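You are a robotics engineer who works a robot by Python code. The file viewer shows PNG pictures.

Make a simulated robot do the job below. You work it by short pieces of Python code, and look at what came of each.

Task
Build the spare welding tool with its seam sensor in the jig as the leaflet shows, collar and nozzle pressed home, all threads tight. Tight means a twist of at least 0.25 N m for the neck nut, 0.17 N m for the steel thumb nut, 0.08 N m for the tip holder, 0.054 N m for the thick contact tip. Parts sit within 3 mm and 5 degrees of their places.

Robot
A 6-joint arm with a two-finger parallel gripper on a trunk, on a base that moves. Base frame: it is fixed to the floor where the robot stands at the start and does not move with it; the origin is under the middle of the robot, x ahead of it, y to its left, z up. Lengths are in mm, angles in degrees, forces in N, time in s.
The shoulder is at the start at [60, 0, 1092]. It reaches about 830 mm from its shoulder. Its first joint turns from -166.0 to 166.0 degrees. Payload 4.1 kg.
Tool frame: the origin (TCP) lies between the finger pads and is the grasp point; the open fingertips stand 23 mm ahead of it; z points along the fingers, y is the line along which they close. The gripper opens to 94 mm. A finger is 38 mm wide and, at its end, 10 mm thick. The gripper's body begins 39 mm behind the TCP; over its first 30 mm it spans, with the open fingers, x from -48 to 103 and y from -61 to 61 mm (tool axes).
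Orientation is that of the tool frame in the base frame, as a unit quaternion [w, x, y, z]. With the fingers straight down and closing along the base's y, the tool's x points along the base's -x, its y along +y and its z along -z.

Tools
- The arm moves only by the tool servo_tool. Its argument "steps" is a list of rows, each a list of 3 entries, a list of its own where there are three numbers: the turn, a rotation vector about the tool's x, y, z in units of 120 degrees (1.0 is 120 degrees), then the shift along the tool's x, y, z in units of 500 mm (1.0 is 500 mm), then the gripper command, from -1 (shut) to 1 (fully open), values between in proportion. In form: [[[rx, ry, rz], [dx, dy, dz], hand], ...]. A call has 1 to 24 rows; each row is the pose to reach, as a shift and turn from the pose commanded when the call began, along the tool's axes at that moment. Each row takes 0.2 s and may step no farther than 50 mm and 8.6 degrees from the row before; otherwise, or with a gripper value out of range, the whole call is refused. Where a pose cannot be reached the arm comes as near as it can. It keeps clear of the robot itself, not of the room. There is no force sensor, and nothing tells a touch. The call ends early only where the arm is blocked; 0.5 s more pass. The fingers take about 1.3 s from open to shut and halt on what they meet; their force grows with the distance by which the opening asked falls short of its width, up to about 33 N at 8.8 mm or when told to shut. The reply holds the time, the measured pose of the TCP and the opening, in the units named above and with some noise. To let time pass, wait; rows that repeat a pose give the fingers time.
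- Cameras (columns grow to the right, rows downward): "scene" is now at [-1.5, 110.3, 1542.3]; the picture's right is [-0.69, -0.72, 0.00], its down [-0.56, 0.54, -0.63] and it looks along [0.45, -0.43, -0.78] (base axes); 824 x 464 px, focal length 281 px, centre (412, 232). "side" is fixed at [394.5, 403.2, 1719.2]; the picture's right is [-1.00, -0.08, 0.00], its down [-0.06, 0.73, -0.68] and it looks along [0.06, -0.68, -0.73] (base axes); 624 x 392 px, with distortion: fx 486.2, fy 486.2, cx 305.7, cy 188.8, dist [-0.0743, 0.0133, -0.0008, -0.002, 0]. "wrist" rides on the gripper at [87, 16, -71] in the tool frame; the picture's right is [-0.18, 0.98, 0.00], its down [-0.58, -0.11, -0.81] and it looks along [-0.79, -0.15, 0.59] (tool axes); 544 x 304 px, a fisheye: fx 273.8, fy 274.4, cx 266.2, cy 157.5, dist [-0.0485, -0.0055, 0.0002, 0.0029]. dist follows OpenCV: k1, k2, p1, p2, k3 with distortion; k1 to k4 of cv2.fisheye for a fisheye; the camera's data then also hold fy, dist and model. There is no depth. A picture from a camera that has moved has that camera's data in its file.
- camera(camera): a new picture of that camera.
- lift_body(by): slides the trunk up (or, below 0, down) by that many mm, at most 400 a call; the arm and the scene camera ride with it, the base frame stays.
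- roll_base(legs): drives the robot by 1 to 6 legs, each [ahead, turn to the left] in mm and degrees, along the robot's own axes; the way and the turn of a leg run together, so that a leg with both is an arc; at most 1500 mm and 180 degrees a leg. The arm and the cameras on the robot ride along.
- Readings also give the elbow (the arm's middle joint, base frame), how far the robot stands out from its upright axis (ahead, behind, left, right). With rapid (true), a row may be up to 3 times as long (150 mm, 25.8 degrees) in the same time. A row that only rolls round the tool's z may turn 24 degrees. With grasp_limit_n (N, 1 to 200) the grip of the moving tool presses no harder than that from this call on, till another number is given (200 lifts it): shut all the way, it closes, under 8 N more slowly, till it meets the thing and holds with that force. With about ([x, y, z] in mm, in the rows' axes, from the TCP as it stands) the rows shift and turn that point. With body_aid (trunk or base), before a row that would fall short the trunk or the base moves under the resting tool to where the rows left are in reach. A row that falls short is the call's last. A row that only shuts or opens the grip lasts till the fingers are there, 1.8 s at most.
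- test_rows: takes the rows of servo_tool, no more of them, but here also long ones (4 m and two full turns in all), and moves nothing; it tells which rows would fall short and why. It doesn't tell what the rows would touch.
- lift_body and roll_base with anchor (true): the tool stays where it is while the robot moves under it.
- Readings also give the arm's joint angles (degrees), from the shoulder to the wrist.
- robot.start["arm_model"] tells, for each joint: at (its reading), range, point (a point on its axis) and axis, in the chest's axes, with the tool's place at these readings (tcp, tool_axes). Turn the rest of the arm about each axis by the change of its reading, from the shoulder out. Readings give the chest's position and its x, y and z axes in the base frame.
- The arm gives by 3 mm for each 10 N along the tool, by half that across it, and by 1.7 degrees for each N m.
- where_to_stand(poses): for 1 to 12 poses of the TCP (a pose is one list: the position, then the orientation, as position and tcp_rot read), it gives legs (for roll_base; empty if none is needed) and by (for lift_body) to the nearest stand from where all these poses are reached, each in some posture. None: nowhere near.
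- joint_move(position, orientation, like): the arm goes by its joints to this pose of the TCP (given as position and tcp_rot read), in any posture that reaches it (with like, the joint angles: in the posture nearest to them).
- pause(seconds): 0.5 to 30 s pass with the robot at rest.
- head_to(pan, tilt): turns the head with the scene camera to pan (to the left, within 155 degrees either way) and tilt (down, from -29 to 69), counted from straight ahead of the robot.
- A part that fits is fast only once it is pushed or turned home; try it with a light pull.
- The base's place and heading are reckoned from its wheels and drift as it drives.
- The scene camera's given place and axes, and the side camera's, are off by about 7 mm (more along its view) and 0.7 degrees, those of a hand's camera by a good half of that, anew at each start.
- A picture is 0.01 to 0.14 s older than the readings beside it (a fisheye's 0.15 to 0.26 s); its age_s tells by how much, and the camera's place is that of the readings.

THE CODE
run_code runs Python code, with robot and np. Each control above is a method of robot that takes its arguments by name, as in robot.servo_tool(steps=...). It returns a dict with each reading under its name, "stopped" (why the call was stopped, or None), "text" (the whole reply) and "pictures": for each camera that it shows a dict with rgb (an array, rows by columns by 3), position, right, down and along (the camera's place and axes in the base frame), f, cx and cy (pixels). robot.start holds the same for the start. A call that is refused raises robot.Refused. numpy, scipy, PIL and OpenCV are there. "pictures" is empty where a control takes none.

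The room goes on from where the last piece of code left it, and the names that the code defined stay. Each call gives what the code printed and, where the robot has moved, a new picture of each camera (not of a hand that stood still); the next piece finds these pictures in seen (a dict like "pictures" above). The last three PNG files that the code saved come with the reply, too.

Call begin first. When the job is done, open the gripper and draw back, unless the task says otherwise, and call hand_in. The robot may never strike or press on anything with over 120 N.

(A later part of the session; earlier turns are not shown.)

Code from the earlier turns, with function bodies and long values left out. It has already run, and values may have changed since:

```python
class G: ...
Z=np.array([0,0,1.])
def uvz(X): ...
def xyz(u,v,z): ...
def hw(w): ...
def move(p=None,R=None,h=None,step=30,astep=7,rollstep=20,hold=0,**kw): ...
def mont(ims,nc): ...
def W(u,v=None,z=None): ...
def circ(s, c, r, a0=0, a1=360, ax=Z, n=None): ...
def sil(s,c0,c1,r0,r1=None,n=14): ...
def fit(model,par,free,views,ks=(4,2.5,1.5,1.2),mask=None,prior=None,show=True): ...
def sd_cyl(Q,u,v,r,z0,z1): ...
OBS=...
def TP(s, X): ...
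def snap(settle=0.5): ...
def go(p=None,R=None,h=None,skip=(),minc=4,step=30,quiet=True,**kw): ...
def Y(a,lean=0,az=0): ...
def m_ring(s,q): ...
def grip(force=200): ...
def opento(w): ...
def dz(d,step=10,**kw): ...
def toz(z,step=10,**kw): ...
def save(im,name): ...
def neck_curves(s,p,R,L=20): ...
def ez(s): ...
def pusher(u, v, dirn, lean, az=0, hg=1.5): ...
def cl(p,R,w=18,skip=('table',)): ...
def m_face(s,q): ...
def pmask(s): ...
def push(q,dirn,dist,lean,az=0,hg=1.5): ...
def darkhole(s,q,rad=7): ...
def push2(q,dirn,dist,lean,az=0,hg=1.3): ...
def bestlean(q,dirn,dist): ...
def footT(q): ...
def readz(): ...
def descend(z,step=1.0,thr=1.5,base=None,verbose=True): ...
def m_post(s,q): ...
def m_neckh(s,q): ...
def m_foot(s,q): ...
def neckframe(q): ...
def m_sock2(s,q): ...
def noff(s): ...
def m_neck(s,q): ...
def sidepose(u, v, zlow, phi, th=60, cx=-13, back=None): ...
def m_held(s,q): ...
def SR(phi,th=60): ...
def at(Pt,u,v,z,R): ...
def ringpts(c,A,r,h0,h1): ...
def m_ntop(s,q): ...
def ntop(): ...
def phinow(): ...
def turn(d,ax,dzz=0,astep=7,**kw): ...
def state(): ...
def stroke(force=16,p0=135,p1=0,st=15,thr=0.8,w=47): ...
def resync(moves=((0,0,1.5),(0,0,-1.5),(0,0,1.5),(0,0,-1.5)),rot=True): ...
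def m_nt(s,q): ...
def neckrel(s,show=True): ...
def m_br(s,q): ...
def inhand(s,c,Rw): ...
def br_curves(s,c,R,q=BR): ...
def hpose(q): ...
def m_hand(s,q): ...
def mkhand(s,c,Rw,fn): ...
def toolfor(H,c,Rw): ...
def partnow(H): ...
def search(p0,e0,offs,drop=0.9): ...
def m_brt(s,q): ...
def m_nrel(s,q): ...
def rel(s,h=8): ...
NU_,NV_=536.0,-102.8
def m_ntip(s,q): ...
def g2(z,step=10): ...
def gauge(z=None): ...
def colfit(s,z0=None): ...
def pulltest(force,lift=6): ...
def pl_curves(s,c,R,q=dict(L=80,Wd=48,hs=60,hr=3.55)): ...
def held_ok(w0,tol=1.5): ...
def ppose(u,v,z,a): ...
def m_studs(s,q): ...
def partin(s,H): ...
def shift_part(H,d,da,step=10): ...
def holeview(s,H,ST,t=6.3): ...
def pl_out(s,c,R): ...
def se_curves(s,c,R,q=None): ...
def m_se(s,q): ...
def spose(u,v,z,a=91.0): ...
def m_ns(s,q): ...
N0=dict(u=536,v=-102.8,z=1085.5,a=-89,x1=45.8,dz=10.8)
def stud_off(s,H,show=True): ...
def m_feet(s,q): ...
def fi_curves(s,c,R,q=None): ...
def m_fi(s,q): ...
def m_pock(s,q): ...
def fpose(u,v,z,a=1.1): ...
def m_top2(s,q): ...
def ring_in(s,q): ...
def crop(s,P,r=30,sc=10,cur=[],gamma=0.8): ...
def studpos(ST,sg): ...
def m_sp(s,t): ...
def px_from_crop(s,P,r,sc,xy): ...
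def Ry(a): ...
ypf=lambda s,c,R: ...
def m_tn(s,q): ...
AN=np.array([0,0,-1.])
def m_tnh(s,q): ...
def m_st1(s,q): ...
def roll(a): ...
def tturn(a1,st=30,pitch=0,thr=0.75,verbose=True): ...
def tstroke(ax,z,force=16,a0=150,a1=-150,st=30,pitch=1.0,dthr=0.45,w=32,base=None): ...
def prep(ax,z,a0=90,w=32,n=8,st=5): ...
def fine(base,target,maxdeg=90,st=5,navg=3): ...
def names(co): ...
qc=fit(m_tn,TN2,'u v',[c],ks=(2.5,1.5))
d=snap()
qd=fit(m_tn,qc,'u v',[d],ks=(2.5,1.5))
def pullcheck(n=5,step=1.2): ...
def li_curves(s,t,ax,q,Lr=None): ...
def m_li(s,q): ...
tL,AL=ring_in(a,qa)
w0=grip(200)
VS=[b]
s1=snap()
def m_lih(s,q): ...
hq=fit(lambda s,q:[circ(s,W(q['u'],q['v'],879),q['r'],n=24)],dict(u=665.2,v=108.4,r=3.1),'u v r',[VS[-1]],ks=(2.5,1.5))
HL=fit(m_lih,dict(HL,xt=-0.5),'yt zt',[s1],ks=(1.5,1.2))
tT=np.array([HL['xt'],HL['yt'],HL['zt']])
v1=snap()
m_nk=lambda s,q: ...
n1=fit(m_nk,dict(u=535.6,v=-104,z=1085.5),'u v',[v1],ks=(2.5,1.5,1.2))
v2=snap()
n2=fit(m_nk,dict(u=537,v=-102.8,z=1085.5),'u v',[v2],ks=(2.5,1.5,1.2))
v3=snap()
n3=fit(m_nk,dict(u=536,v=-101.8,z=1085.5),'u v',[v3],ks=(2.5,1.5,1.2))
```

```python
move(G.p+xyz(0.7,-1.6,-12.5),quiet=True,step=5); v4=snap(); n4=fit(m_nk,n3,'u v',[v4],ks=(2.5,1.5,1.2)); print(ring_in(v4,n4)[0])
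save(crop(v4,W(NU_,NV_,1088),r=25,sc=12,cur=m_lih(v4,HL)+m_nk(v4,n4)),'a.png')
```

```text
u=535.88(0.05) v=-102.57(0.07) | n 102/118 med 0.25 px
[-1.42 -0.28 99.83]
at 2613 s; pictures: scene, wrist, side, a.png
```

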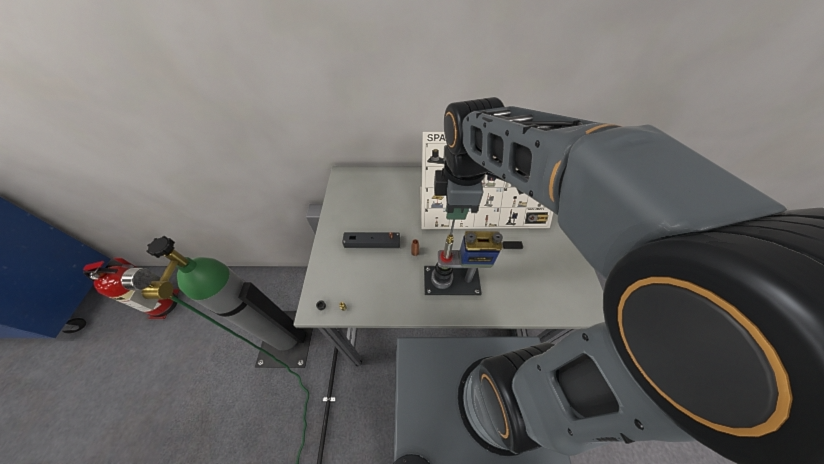

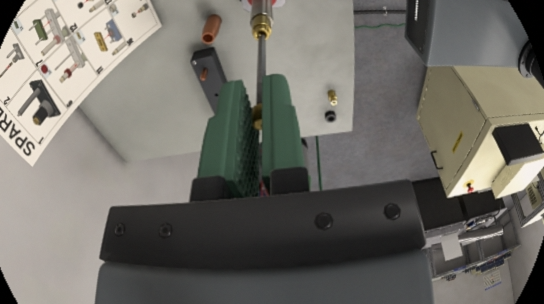

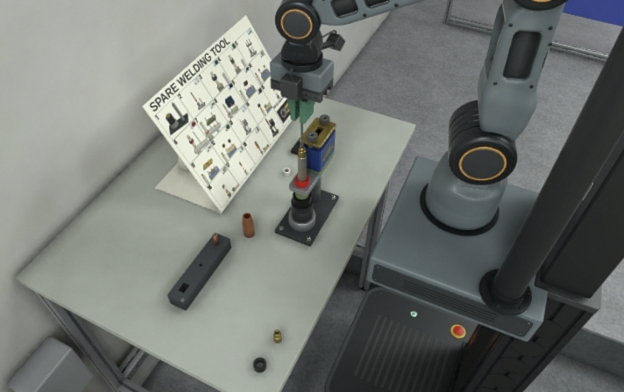

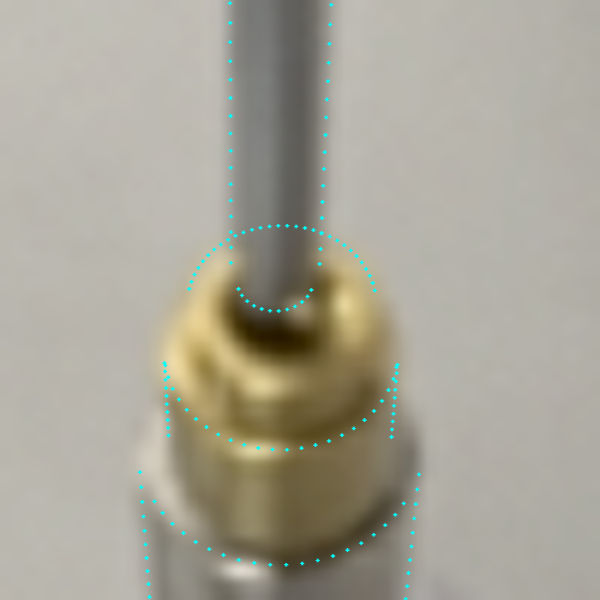

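```python
move(G.p+xyz(0.6,0.4,-2),quiet=True); v5=snap(); n5=fit(m_nk,n3,'u v',[v5],ks=(2.5,1.5,1.2)); print(ring_in(v5,n5)[0])
r=descend(1085.5+94.7-8,step=1.2,thr=1.3); v6=snap()
save(mont([crop(s,W(NU_,NV_,1090),r=25,sc=12,cur=m_lih(s,HL)) for s in (v5,v6)],2),'a.png')
```

```text
u=536.12(0.05) v=-102.05(0.09) | n 100/118 med 0.28 px
[-1.24 -0.29 97.71]
contact [(1180.9, 0.0), (1179.7, -1.1), (1178.5, -0.7), (1177.3, -1.3), (1176.1, 1.4)] lat [-0.56  0.58] -> z 1177.4
at 2621 s; pictures: scene, wrist, side, a.png
```

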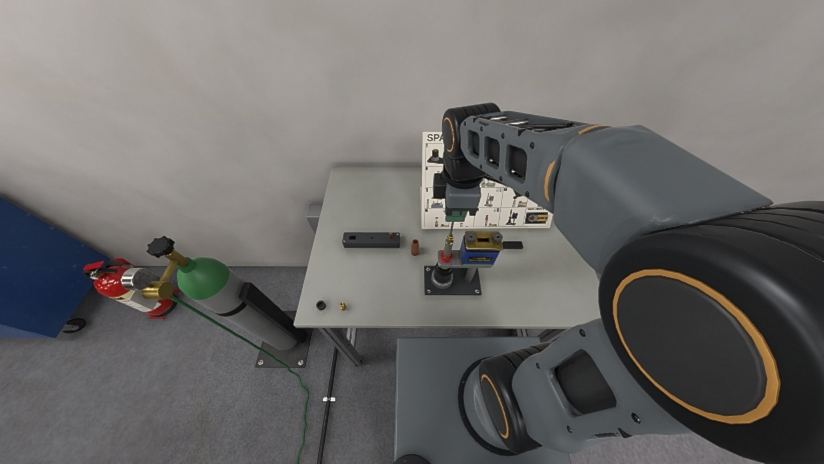

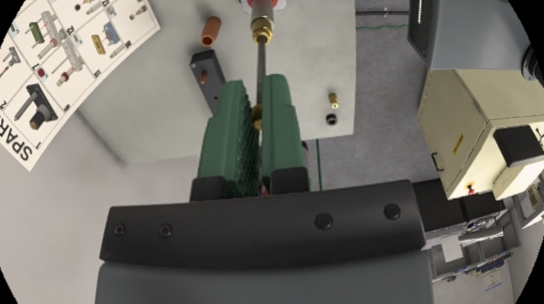

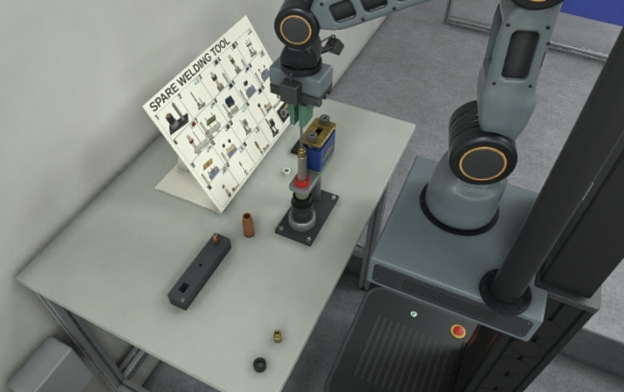

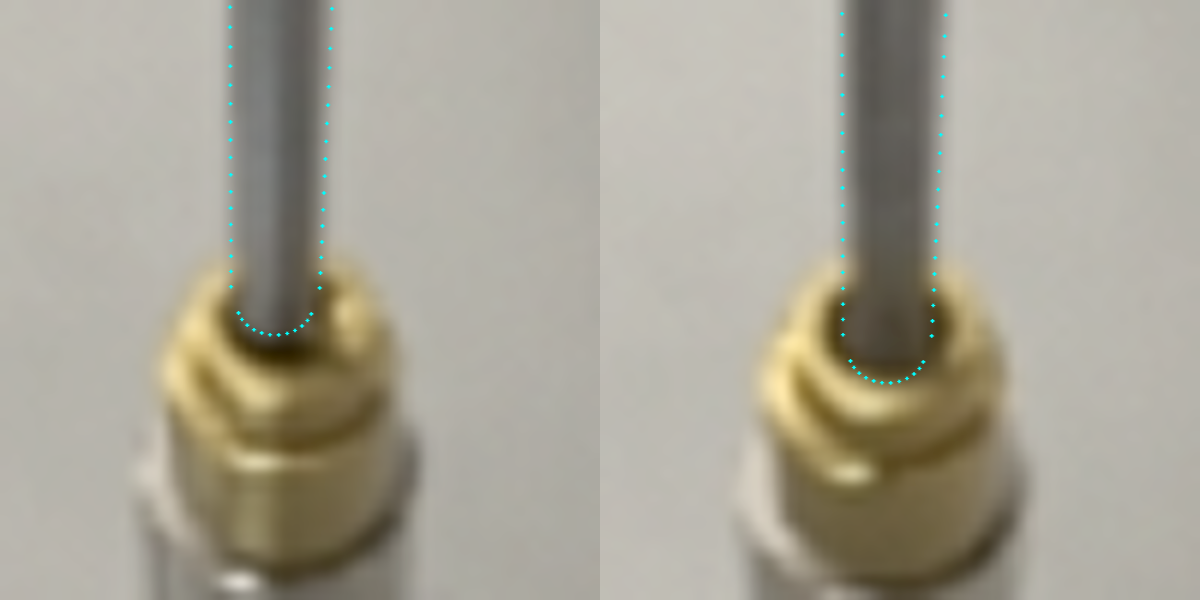

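```python
out=[]
for i in range(6):
    dz(-1.3,tol=12); e=readz(); out.append((round(G.p[2],1),e.round(1).tolist()))
    if e[2]>2.6: break
print(out); v7=snap()
save(crop(v7,W(NU_,NV_,1095),r=30,sc=12,cur=m_lih(v7,HL)),'a.png')
```

```text
[(1174.8, [-1.0, 0.6, 0.5]), (1173.5, [-1.2, 0.2, 0.3]), (1172.2, [0.5, 0.7, 0.4]), (1170.9, [-0.7, 0.5, 0.4]), (1169.6, [-0.0, 0.3, 0.2]), (1168.3, [-1.5, 0.9, -0.2])]
at 2627 s; pictures: scene, wrist, side, a.png
```

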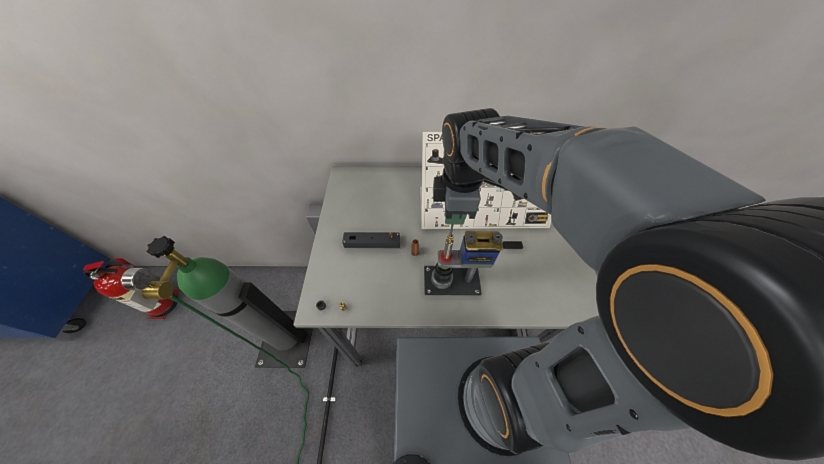

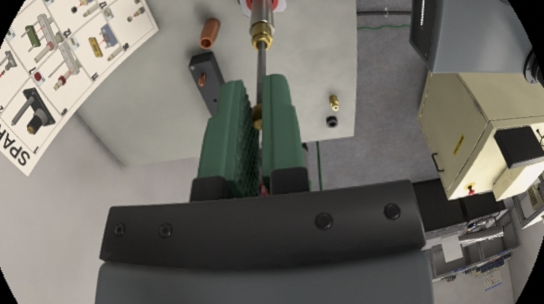

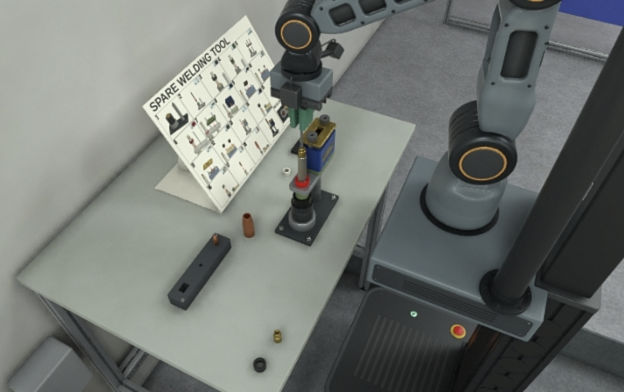

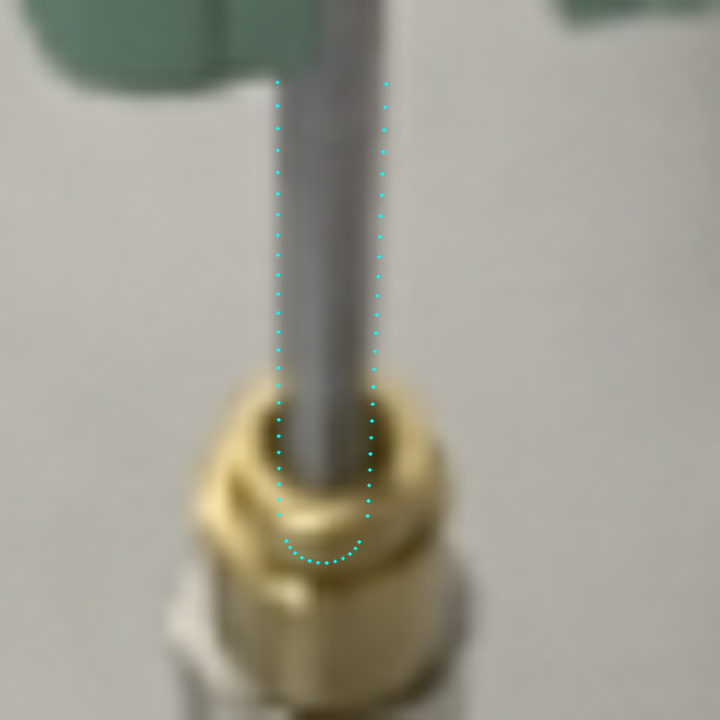

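```python
out=[]
while G.p[2]>1113:
    toz(max(1112.9,G.p[2]-3),tol=12); e=readz(); out.append((round(G.p[2],1),e.round(1).tolist()))
    if e[2]>2.3: break
print(out)
if G.p[2]<1113:
    r=descend(1104,step=1.0,thr=1.6,base=0.2)
v7=snap(); print(G.last['width'])
save(crop(v7,W(NU_,NV_,1088),r=35,sc=10,gamma=0.6),'a.png')
```

```text
[(1165.3, [-1.4, 0.6, 0.4]), (1162.3, [0.5, 0.2, -0.4]), (1159.3, [0.5, 0.5, 0.1]), (1156.3, [-0.7, 0.8, -1.2]), (1153.3, [-1.1, 0.3, -0.3]), (1150.3, [-0.7, 0.9, -1.3]), (1147.3, [-0.7, -0.3, -0.7]), (1144.3, [-0.2, 0.3, -0.1]), (1141.3, [0.4, -0.4, 0.1]), (1138.3, [-0.3, -0.9, 0.1]), (1135.3, [0.1, 0.1, -0.4]), (1132.3, [-1.4, 0.3, 0.5]), (1129.3, [-1.1, -0.2, 0.2]), (1126.3, [-0.3, 0.7, -0.2]), (1123.3, [-1.6, 0.2, -0.4]), (1120.3, [0.5, -0.0, 0.8]), (1117.3, [-0.9, 0.1, -0.3]), (1114.3, [-1.1, 0.0, 0.3]), (1112.9, [0.3, 0.0, 0.1])]
contact [(1111.9, 0.0), (1110.9, -0.7), (1109.9, 0.4), (1108.9, 0.8), (1107.9, 1.8)] lat [-0.19  0.43] -> z 1109.9
7.5
at 2652 s; pictures: scene, wrist, side, a.png
```

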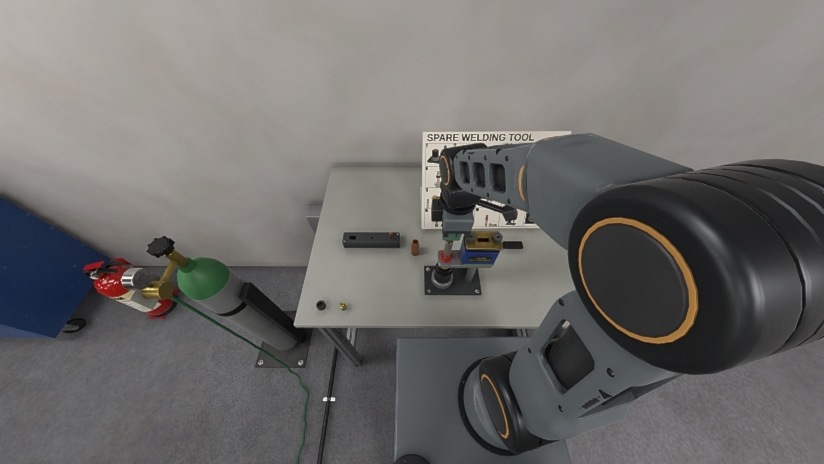

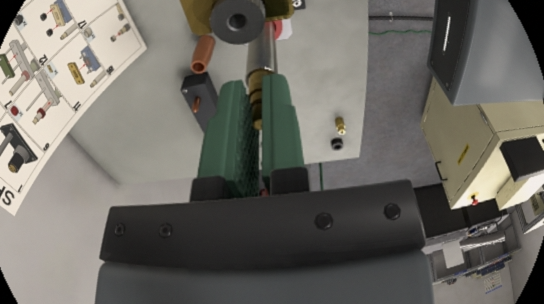

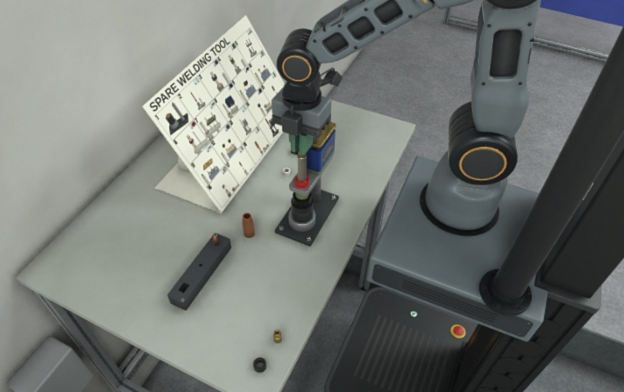

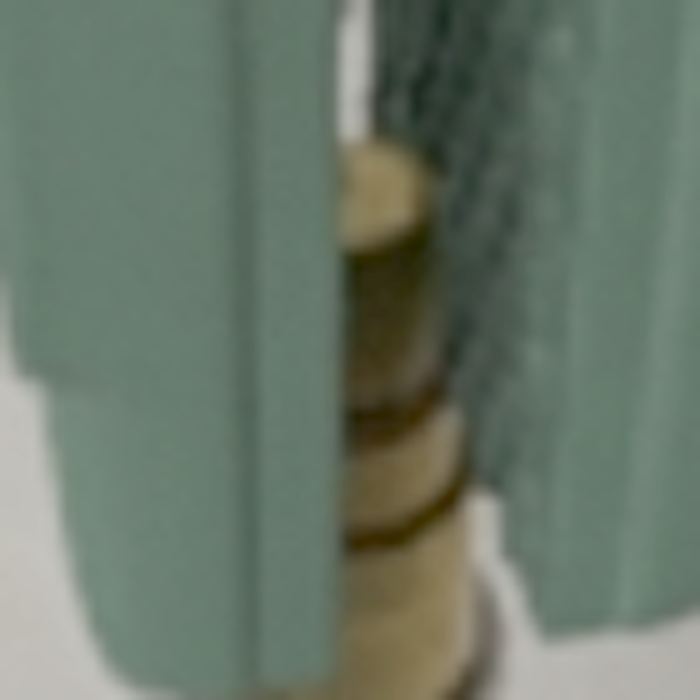

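```python
toz(1110.2,tol=12); opento(30); G.held=None
a=snap(); dz(16,step=8); b=snap(); roll(0); c=snap()
def m_lj(s,q):
    t=W(q['u'],q['v'],q['z']); return [circ(s,t,4.1,110,250,n=12)]+sil(s,t-Z*6.5,t-Z*1.5,4.5,n=8)
nq=fit(m_nk,dict(u=536,v=-102.8,z=1085.5),'u v z',[a,b,c],ks=(2.5,1.5,1.2))
lq=fit(m_lj,dict(u=nq['u'],v=nq['v'],z=1094),'u v z',[a,b,c],ks=(2.5,1.5,1.2))
save(mont([crop(s,W(NU_,NV_,1083),r=28,sc=10,gamma=0.7,cur=m_lj(s,lq)) for s in (a,b,c)],3),'a.png')
OBS['linj']=lambda Q: sd_cyl(Q,536,-102.8,4.5,1085,1094.5)
```

```text
u=535.55(0.03) v=-102.54(0.04) z=1085.93(0.07) | n 297/354 med 0.39 px
u=535.98(0.05) v=-102.24(0.05) z=1095.27(0.08) | n 83/84 med 0.27 px
at 2657 s; pictures: scene, wrist, side, a.png
```

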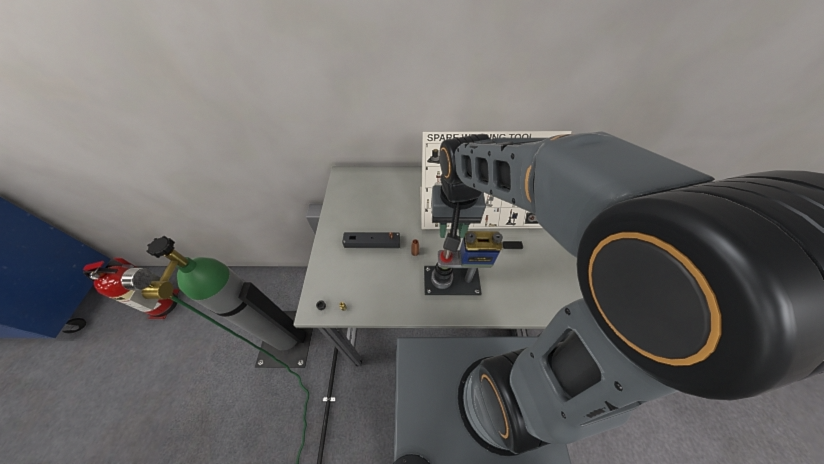

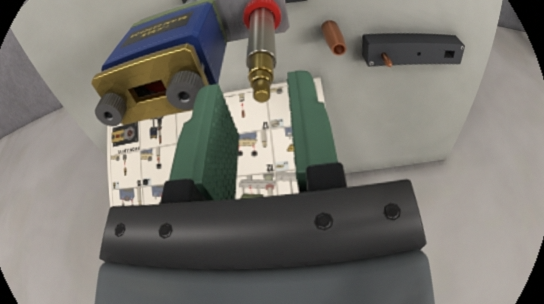

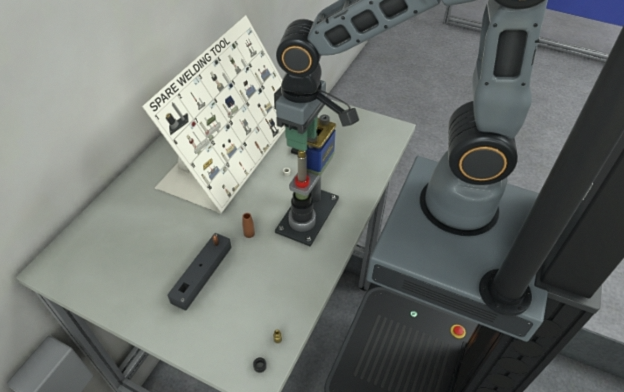

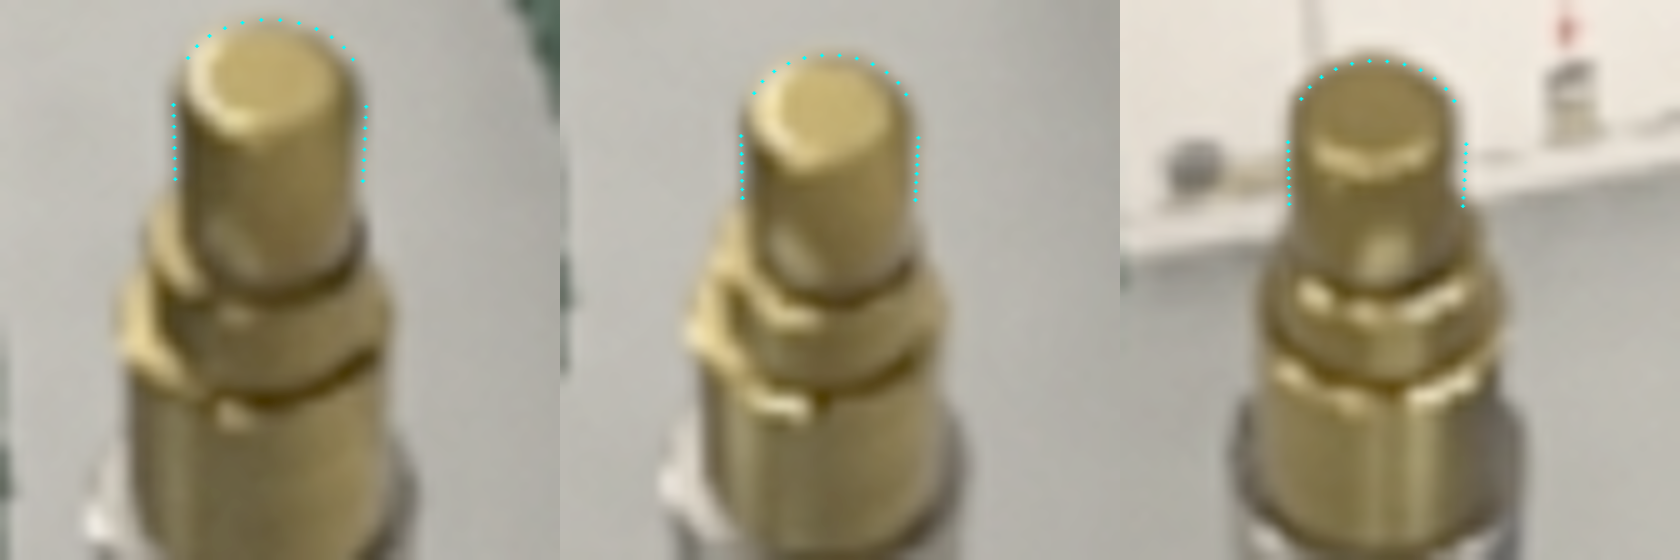

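```python
go(xyz(536,-102.8,1160),Y(0)); go(xyz(536,-102.8,1160),Y(90),h=hw(40))
go(xyz(455,222,1160),Y(90)); go(xyz(455,222,940),Y(90)); resync(); v1=snap()
go(xyz(455,228,908),Y(90)); v2=snap()
go(xyz(455,228,908),Y(0)); v3=snap()
IN=fit(m_ring,dict(u=455,v=230,z=863,h=13,r=12,ri=7.5),'u v',[v1,v2,v3],ks=(8,6,4,2.5))
IN=fit(m_ring,IN,'u v z h r ri',[v1,v2,v3],ks=(2.5,1.5,1.2))
save(mont([crop(s,W(IN['u'],IN['v'],858),r=32,sc=9,gamma=0.5,cur=m_ring(s,IN)) for s in (v1,v2,v3)],3),'a.png')
```

```text
resync [-0.53  1.2  -0.4 ] [ 0.09 -0.04 -0.31] sd [0.24 0.3  0.58]
u=455.62(0.03) v=231.57(0.04) | n 213/213 med 0.41 px
u=455.76(0.04) v=231.74(0.04) z=862.59(0.09) h=12.92(0.16) r=11.86(0.04) ri=7.35(0.08) | n 201/213 med 0.22 px
at 2672 s; pictures: scene, wrist, side, a.png
```

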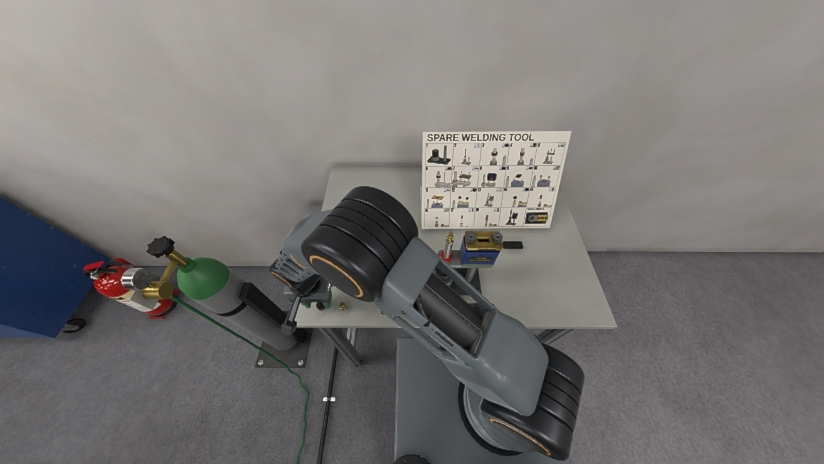

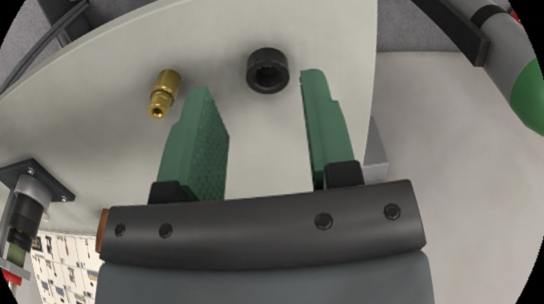

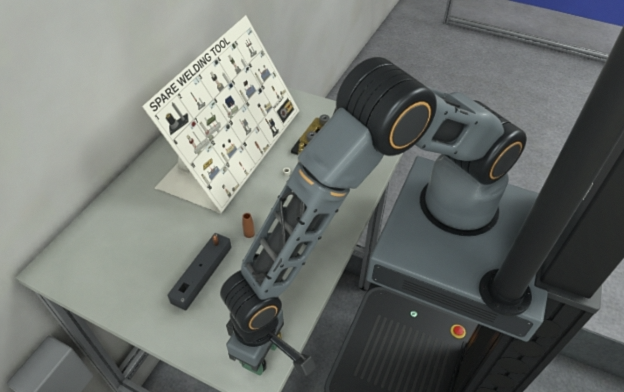

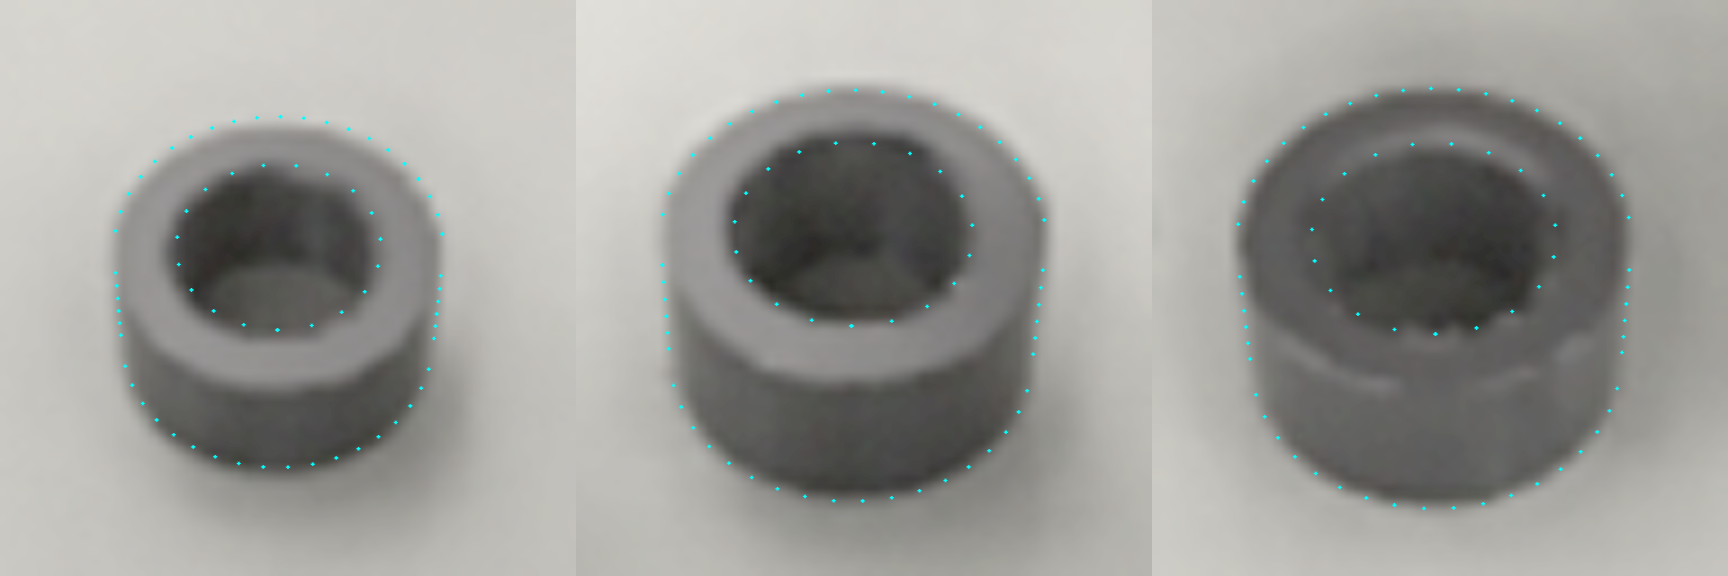

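```python
IN.update(r=12,ri=7.5,h=13.3,z=863)
go(xyz(IN['u'],IN['v']-0.3,895),Y(0),h=hw(36),skip=('ins',)); go(xyz(IN['u'],IN['v']-0.3,876),Y(0),skip=('ins',),step=8)
w=grip(10); opento(36); go(R=Y(90),skip=('ins',))
c=snap(); qc=fit(m_ring,IN,'u v',[c],ks=(2.5,1.5)); print(ring_in(c,qc)[0])
w0=grip(200); d=snap(); qd=fit(m_ring,qc,'u v',[d],ks=(2.5,1.5)); tI=ring_in(d,qd)[0]; print(tI)
OBS.pop('ins',None)
dz(5,step=3); G.held=ringpts(tI,AN,12,0,-14); held_ok(w0)
go(xyz(455,231,1165),Y(90),step=25); held_ok(w0)
go(at(tI,NU_,NV_,1150,Y(90)),Y(90),step=20)
go(at(tI,NU_,NV_,1095+14+18,Y(90)),Y(90),step=10); resync(); held_ok(w0); v1=snap()
def m_rh(s,q):
    c=TP(s,[q['x'],q['y'],q['z']]); b=c-Z*q['h']
    return [circ(s,c,q['r'],95,265),circ(s,b,q['r'],-75,75),circ(s,c,q['ri'],n=20)]
HI=fit(m_rh,dict(x=tI[0],y=tI[1],z=tI[2],r=12,ri=7.5,h=13.3),'x y',[v1],ks=(2.5,1.5))
m_nl=lambda s,q: m_nk(s,q)[1:]+m_lj(s,dict(u=q['u']+0.3,v=q['v']+0.3,z=q['z']+9.5))
n1=fit(m_nl,dict(u=535.8,v=-102.6,z=1085.8),'u v',[v1],ks=(2.5,1.5,1.2)); print(ring_in(v1,n1)[0])
save(crop(v1,W(NU_,NV_,1100),r=50,sc=8,gamma=0.6,cur=m_rh(v1,HI)+m_nl(v1,n1)),'a.png')
```

```text
Traceback (most recent call last):
  File "code254", line 2, in <module>
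    go(xyz(IN['u'],IN['v']-0.3,895),Y(0),h=hw(36),skip=('ins',)); go(xyz(IN['u'],IN['v']-0.3,876),Y(0),skip=('ins',),step=8)
                                                                  ~~^^^^^^^^^^^^^^^^^^^^^^^^^^^^^^^^^^^^^^^^^^^^^^^^^^^^^^^^
  File "code40", line 38, in go
    if c[0]<minc: raise RuntimeError('path check: %s'%(c,))
                  ^^^^^^^^^^^^^^^^^^^^^^^^^^^^^^^^^^^^^^^^^
RuntimeError: path check: (2.0, 'table', 'hand', array([455.76, 231.44, 876.  ]))
at 2673 s; pictures: scene, wrist, side
```

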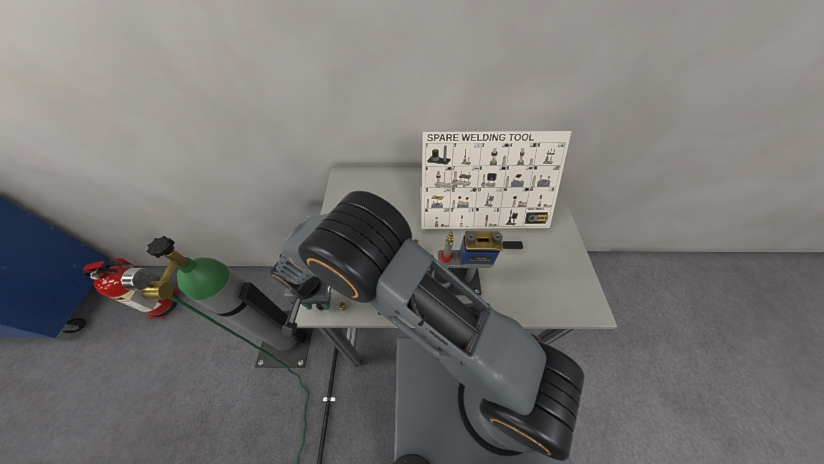

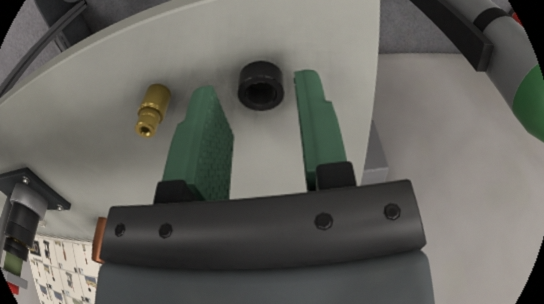

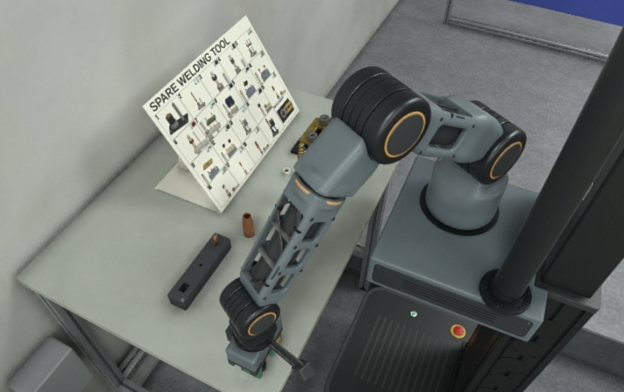

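```python
go(xyz(IN['u'],IN['v']-0.3,876.5),Y(0),skip=('ins','table'),step=8)
w=grip(10); opento(36); go(R=Y(90),skip=('ins','table'))
c=snap(); qc=fit(m_ring,IN,'u v',[c],ks=(2.5,1.5)); print(ring_in(c,qc)[0])
w0=grip(200); d=snap(); qd=fit(m_ring,qc,'u v',[d],ks=(2.5,1.5)); tI=ring_in(d,qd)[0]; print(tI)
OBS.pop('ins',None)
dz(8,step=3); G.held=ringpts(tI,AN,12,0,-14); held_ok(w0)
go(xyz(455,231,1165),Y(90),step=25); held_ok(w0)
go(at(tI,NU_,NV_,1150,Y(90)),Y(90),step=20)
go(at(tI,NU_,NV_,1095+14+18,Y(90)),Y(90),step=10); resync(); held_ok(w0); v1=snap()
def m_rh(s,q):
    c=TP(s,[q['x'],q['y'],q['z']]); b=c-Z*q['h']
    return [circ(s,c,q['r'],95,265),circ(s,b,q['r'],-75,75),circ(s,c,q['ri'],n=20)]
HI=fit(m_rh,dict(x=tI[0],y=tI[1],z=tI[2],r=12,ri=7.5,h=13.3),'x y',[v1],ks=(2.5,1.5))
m_nl=lambda s,q: m_nk(s,q)[1:]+m_lj(s,dict(u=q['u']+0.3,v=q['v']+0.3,z=q['z']+9.5))
n1=fit(m_nl,dict(u=535.8,v=-102.6,z=1085.8),'u v',[v1],ks=(2.5,1.5,1.2)); print(ring_in(v1,n1)[0])
save(crop(v1,W(NU_,NV_,1100),r=50,sc=8,gamma=0.6,cur=m_rh(v1,HI)+m_nl(v1,n1)),'a.png')
```

```text
grip width 23.1 err [ 0.63 -0.51  2.65]
u=454.31(0.05) v=231.00(0.06) | n 70/71 med 0.46 px
[ 0.86  1.87 14.86]
grip width 22.3 err [0.63 0.66 1.65]
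u=455.64(0.11) v=231.00(0.08) | n 36/71 med 0.48 px
[ 0.97  0.57 14.72]
resync [ 1.75 -0.58  0.97] [0.12 0.04 0.15] sd [0.66 0.48 0.36]
x=0.93(0.08) y=0.46(0.11) | n 38/59 med 0.46 px
u=536.08(0.04) v=-102.74(0.07) | n 111/116 med 0.25 px
[ 0.36  3.02 57.23]
at 2693 s; pictures: scene, wrist, side, a.png
```

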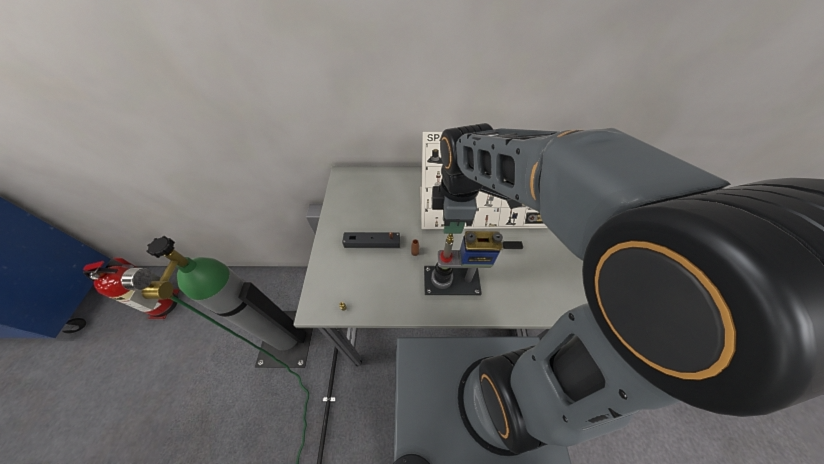

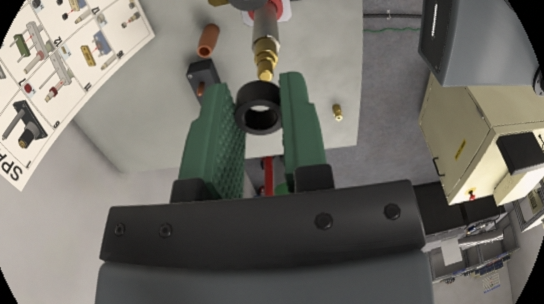

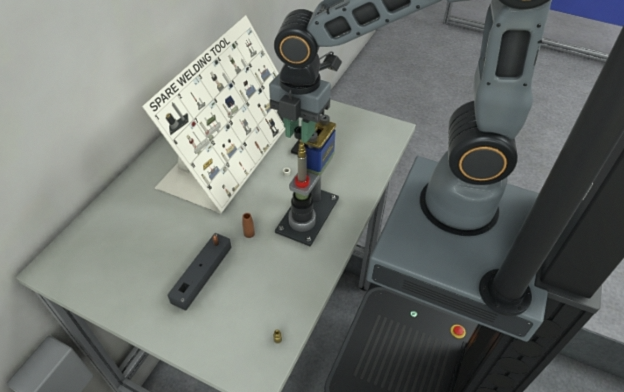

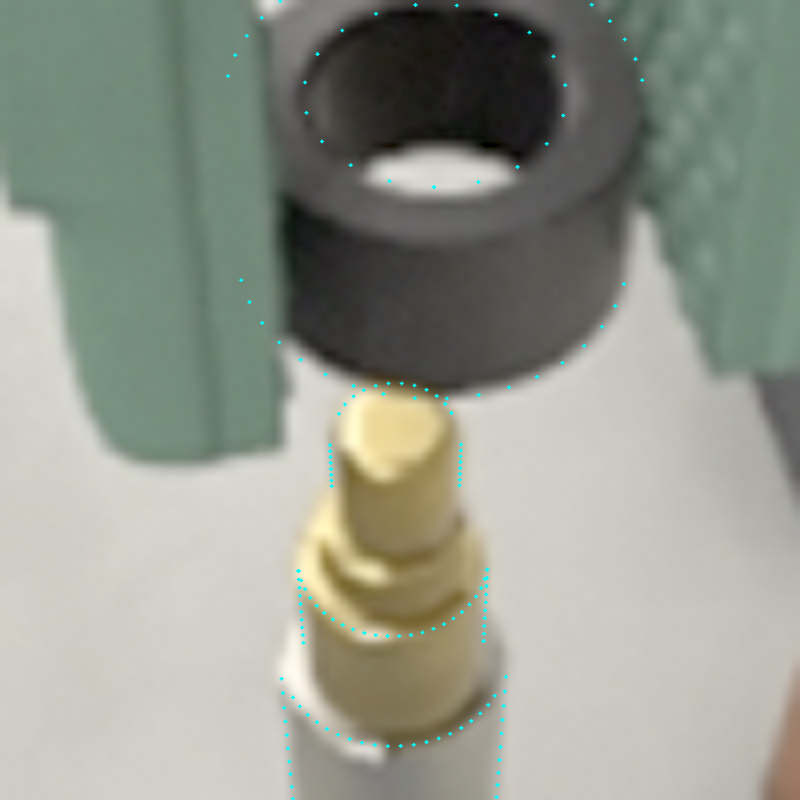

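```python
tI=np.array([HI['x'],HI['y'],HI['z']]); NX=np.array([535.95,-102.7])
move(at(tI,*NX,1095+14+3,Y(90)),Y(90),quiet=True,step=6); v2=snap(); n2=fit(m_nk,n1,'u v',[v2],ks=(2.5,1.5,1.2)); print(ring_in(v2,n2)[0],tI)
r=descend(1083+13.5+tI[2],step=3,thr=1.8); v3=snap()
if r is None: r=descend(1062+13.5+tI[2],step=1.3,thr=1.6)
v4=snap(); print(r, uvz(TP(v4,tI)),G.last['width'])
save(mont([crop(s,TP(s,tI+[0,0,8]),r=40,sc=7.5,gamma=0.6) for s in (v2,v3,v4)],3),'a.png')
```

```text
u=536.07(0.05) v=-101.99(0.09) | n 85/118 med 0.29 px
[ 0.44  0.61 40.46] [ 0.93  0.46 14.72]
free [(1123.7, -0.2), (1120.7, -0.1), (1117.7, 0.0), (1114.7, 0.2), (1111.7, -0.3), (1111.2, 0.2)] lat [0.97 0.19]
contact [(1096.9, -0.5), (1095.6, 0.1), (1094.3, -0.4), (1093.0, 0.9), (1091.7, 2.2)] lat [0.28 0.85] -> z 1093.4
1093.3905759132576 [ 536.11 -102.08 1078.11] 22.3
at 2717 s; pictures: scene, wrist, side, a.png
```

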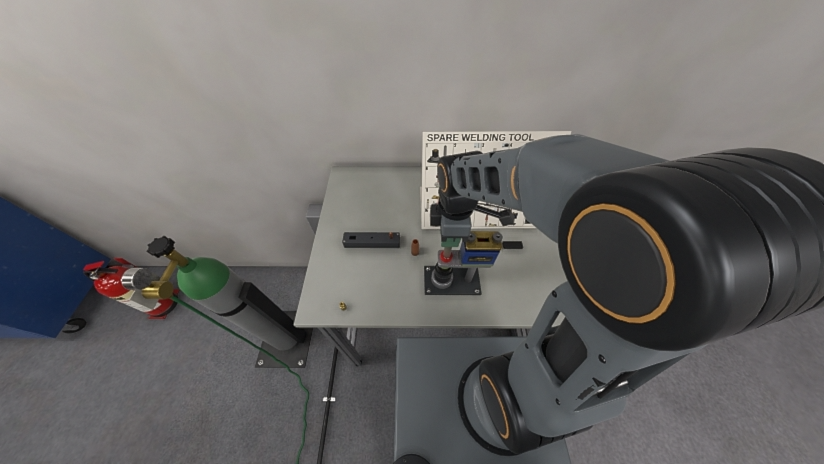

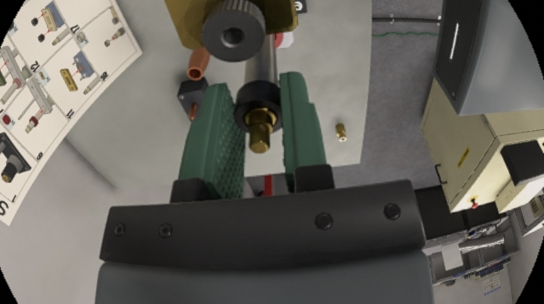

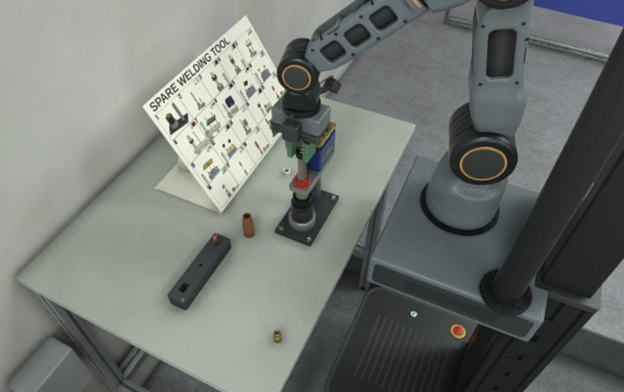

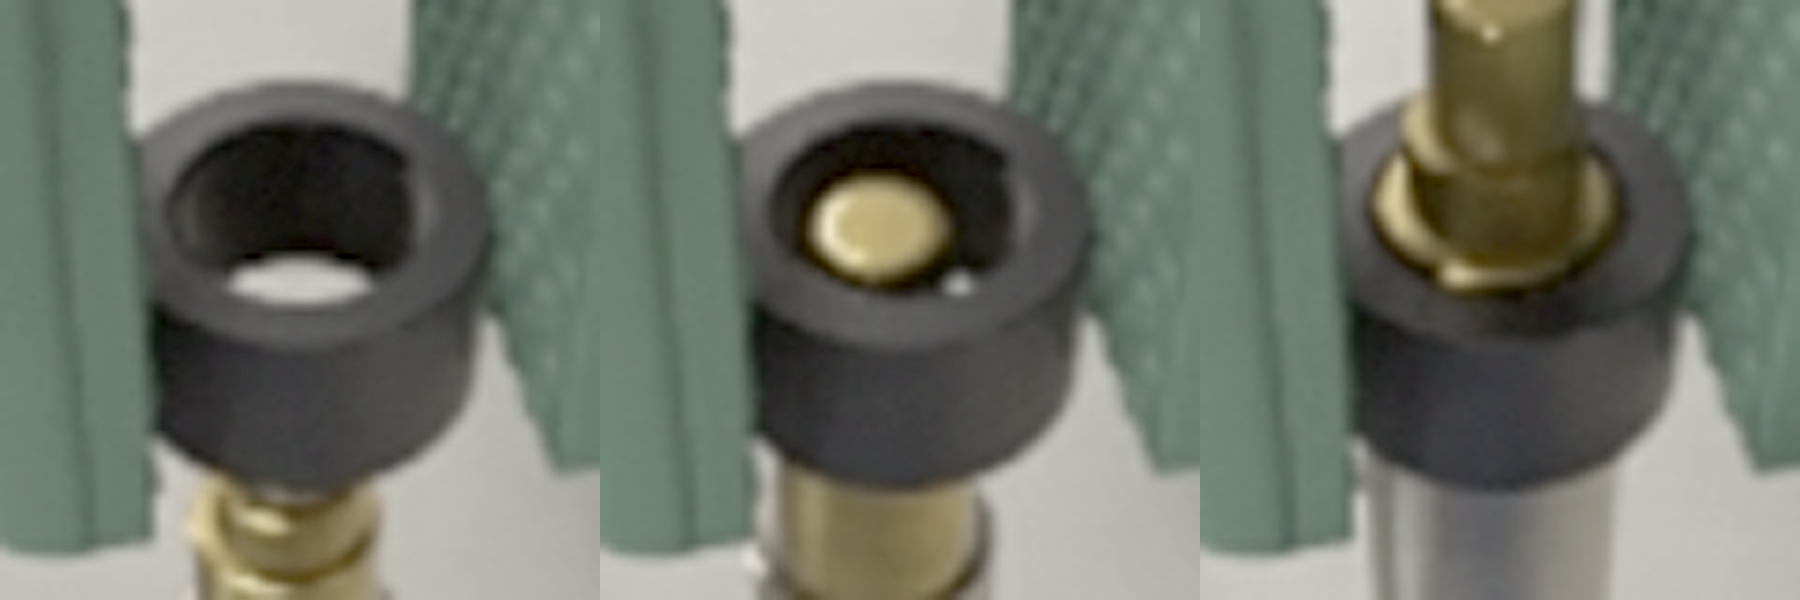

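```python
toz(1093.2,tol=12); opento(36); G.held=None; a=snap(); dz(35,step=8); b=snap()
OBS['insj']=lambda Q: sd_cyl(Q,536,-102.8,12,1065.5,1079)
go(xyz(536,-102.8,1165),Y(90),h=hw(34))
go(xyz(455,165,1165),Y(90)); go(xyz(455,165,945),Y(90)); resync(); v1=snap()
go(xyz(455,170,918),Y(90)); v2=snap()
go(xyz(455,170,918),Y(0)); v3=snap()
save(mont([crop(s,W(NU_,NV_,1080),r=34,sc=8,gamma=0.6) for s in (a,b)],2),'b.png')
save(mont([crop(s,W(455,170,866),r=36,sc=8,gamma=0.7) for s in (v1,v2,v3)],3),'a.png')
```

```text
resync [-0.01  1.21 -1.21] [ 0.   -0.06  0.12] sd [0.42 0.41 0.35]
at 2734 s; pictures: scene, wrist, side, b.png, a.png
```

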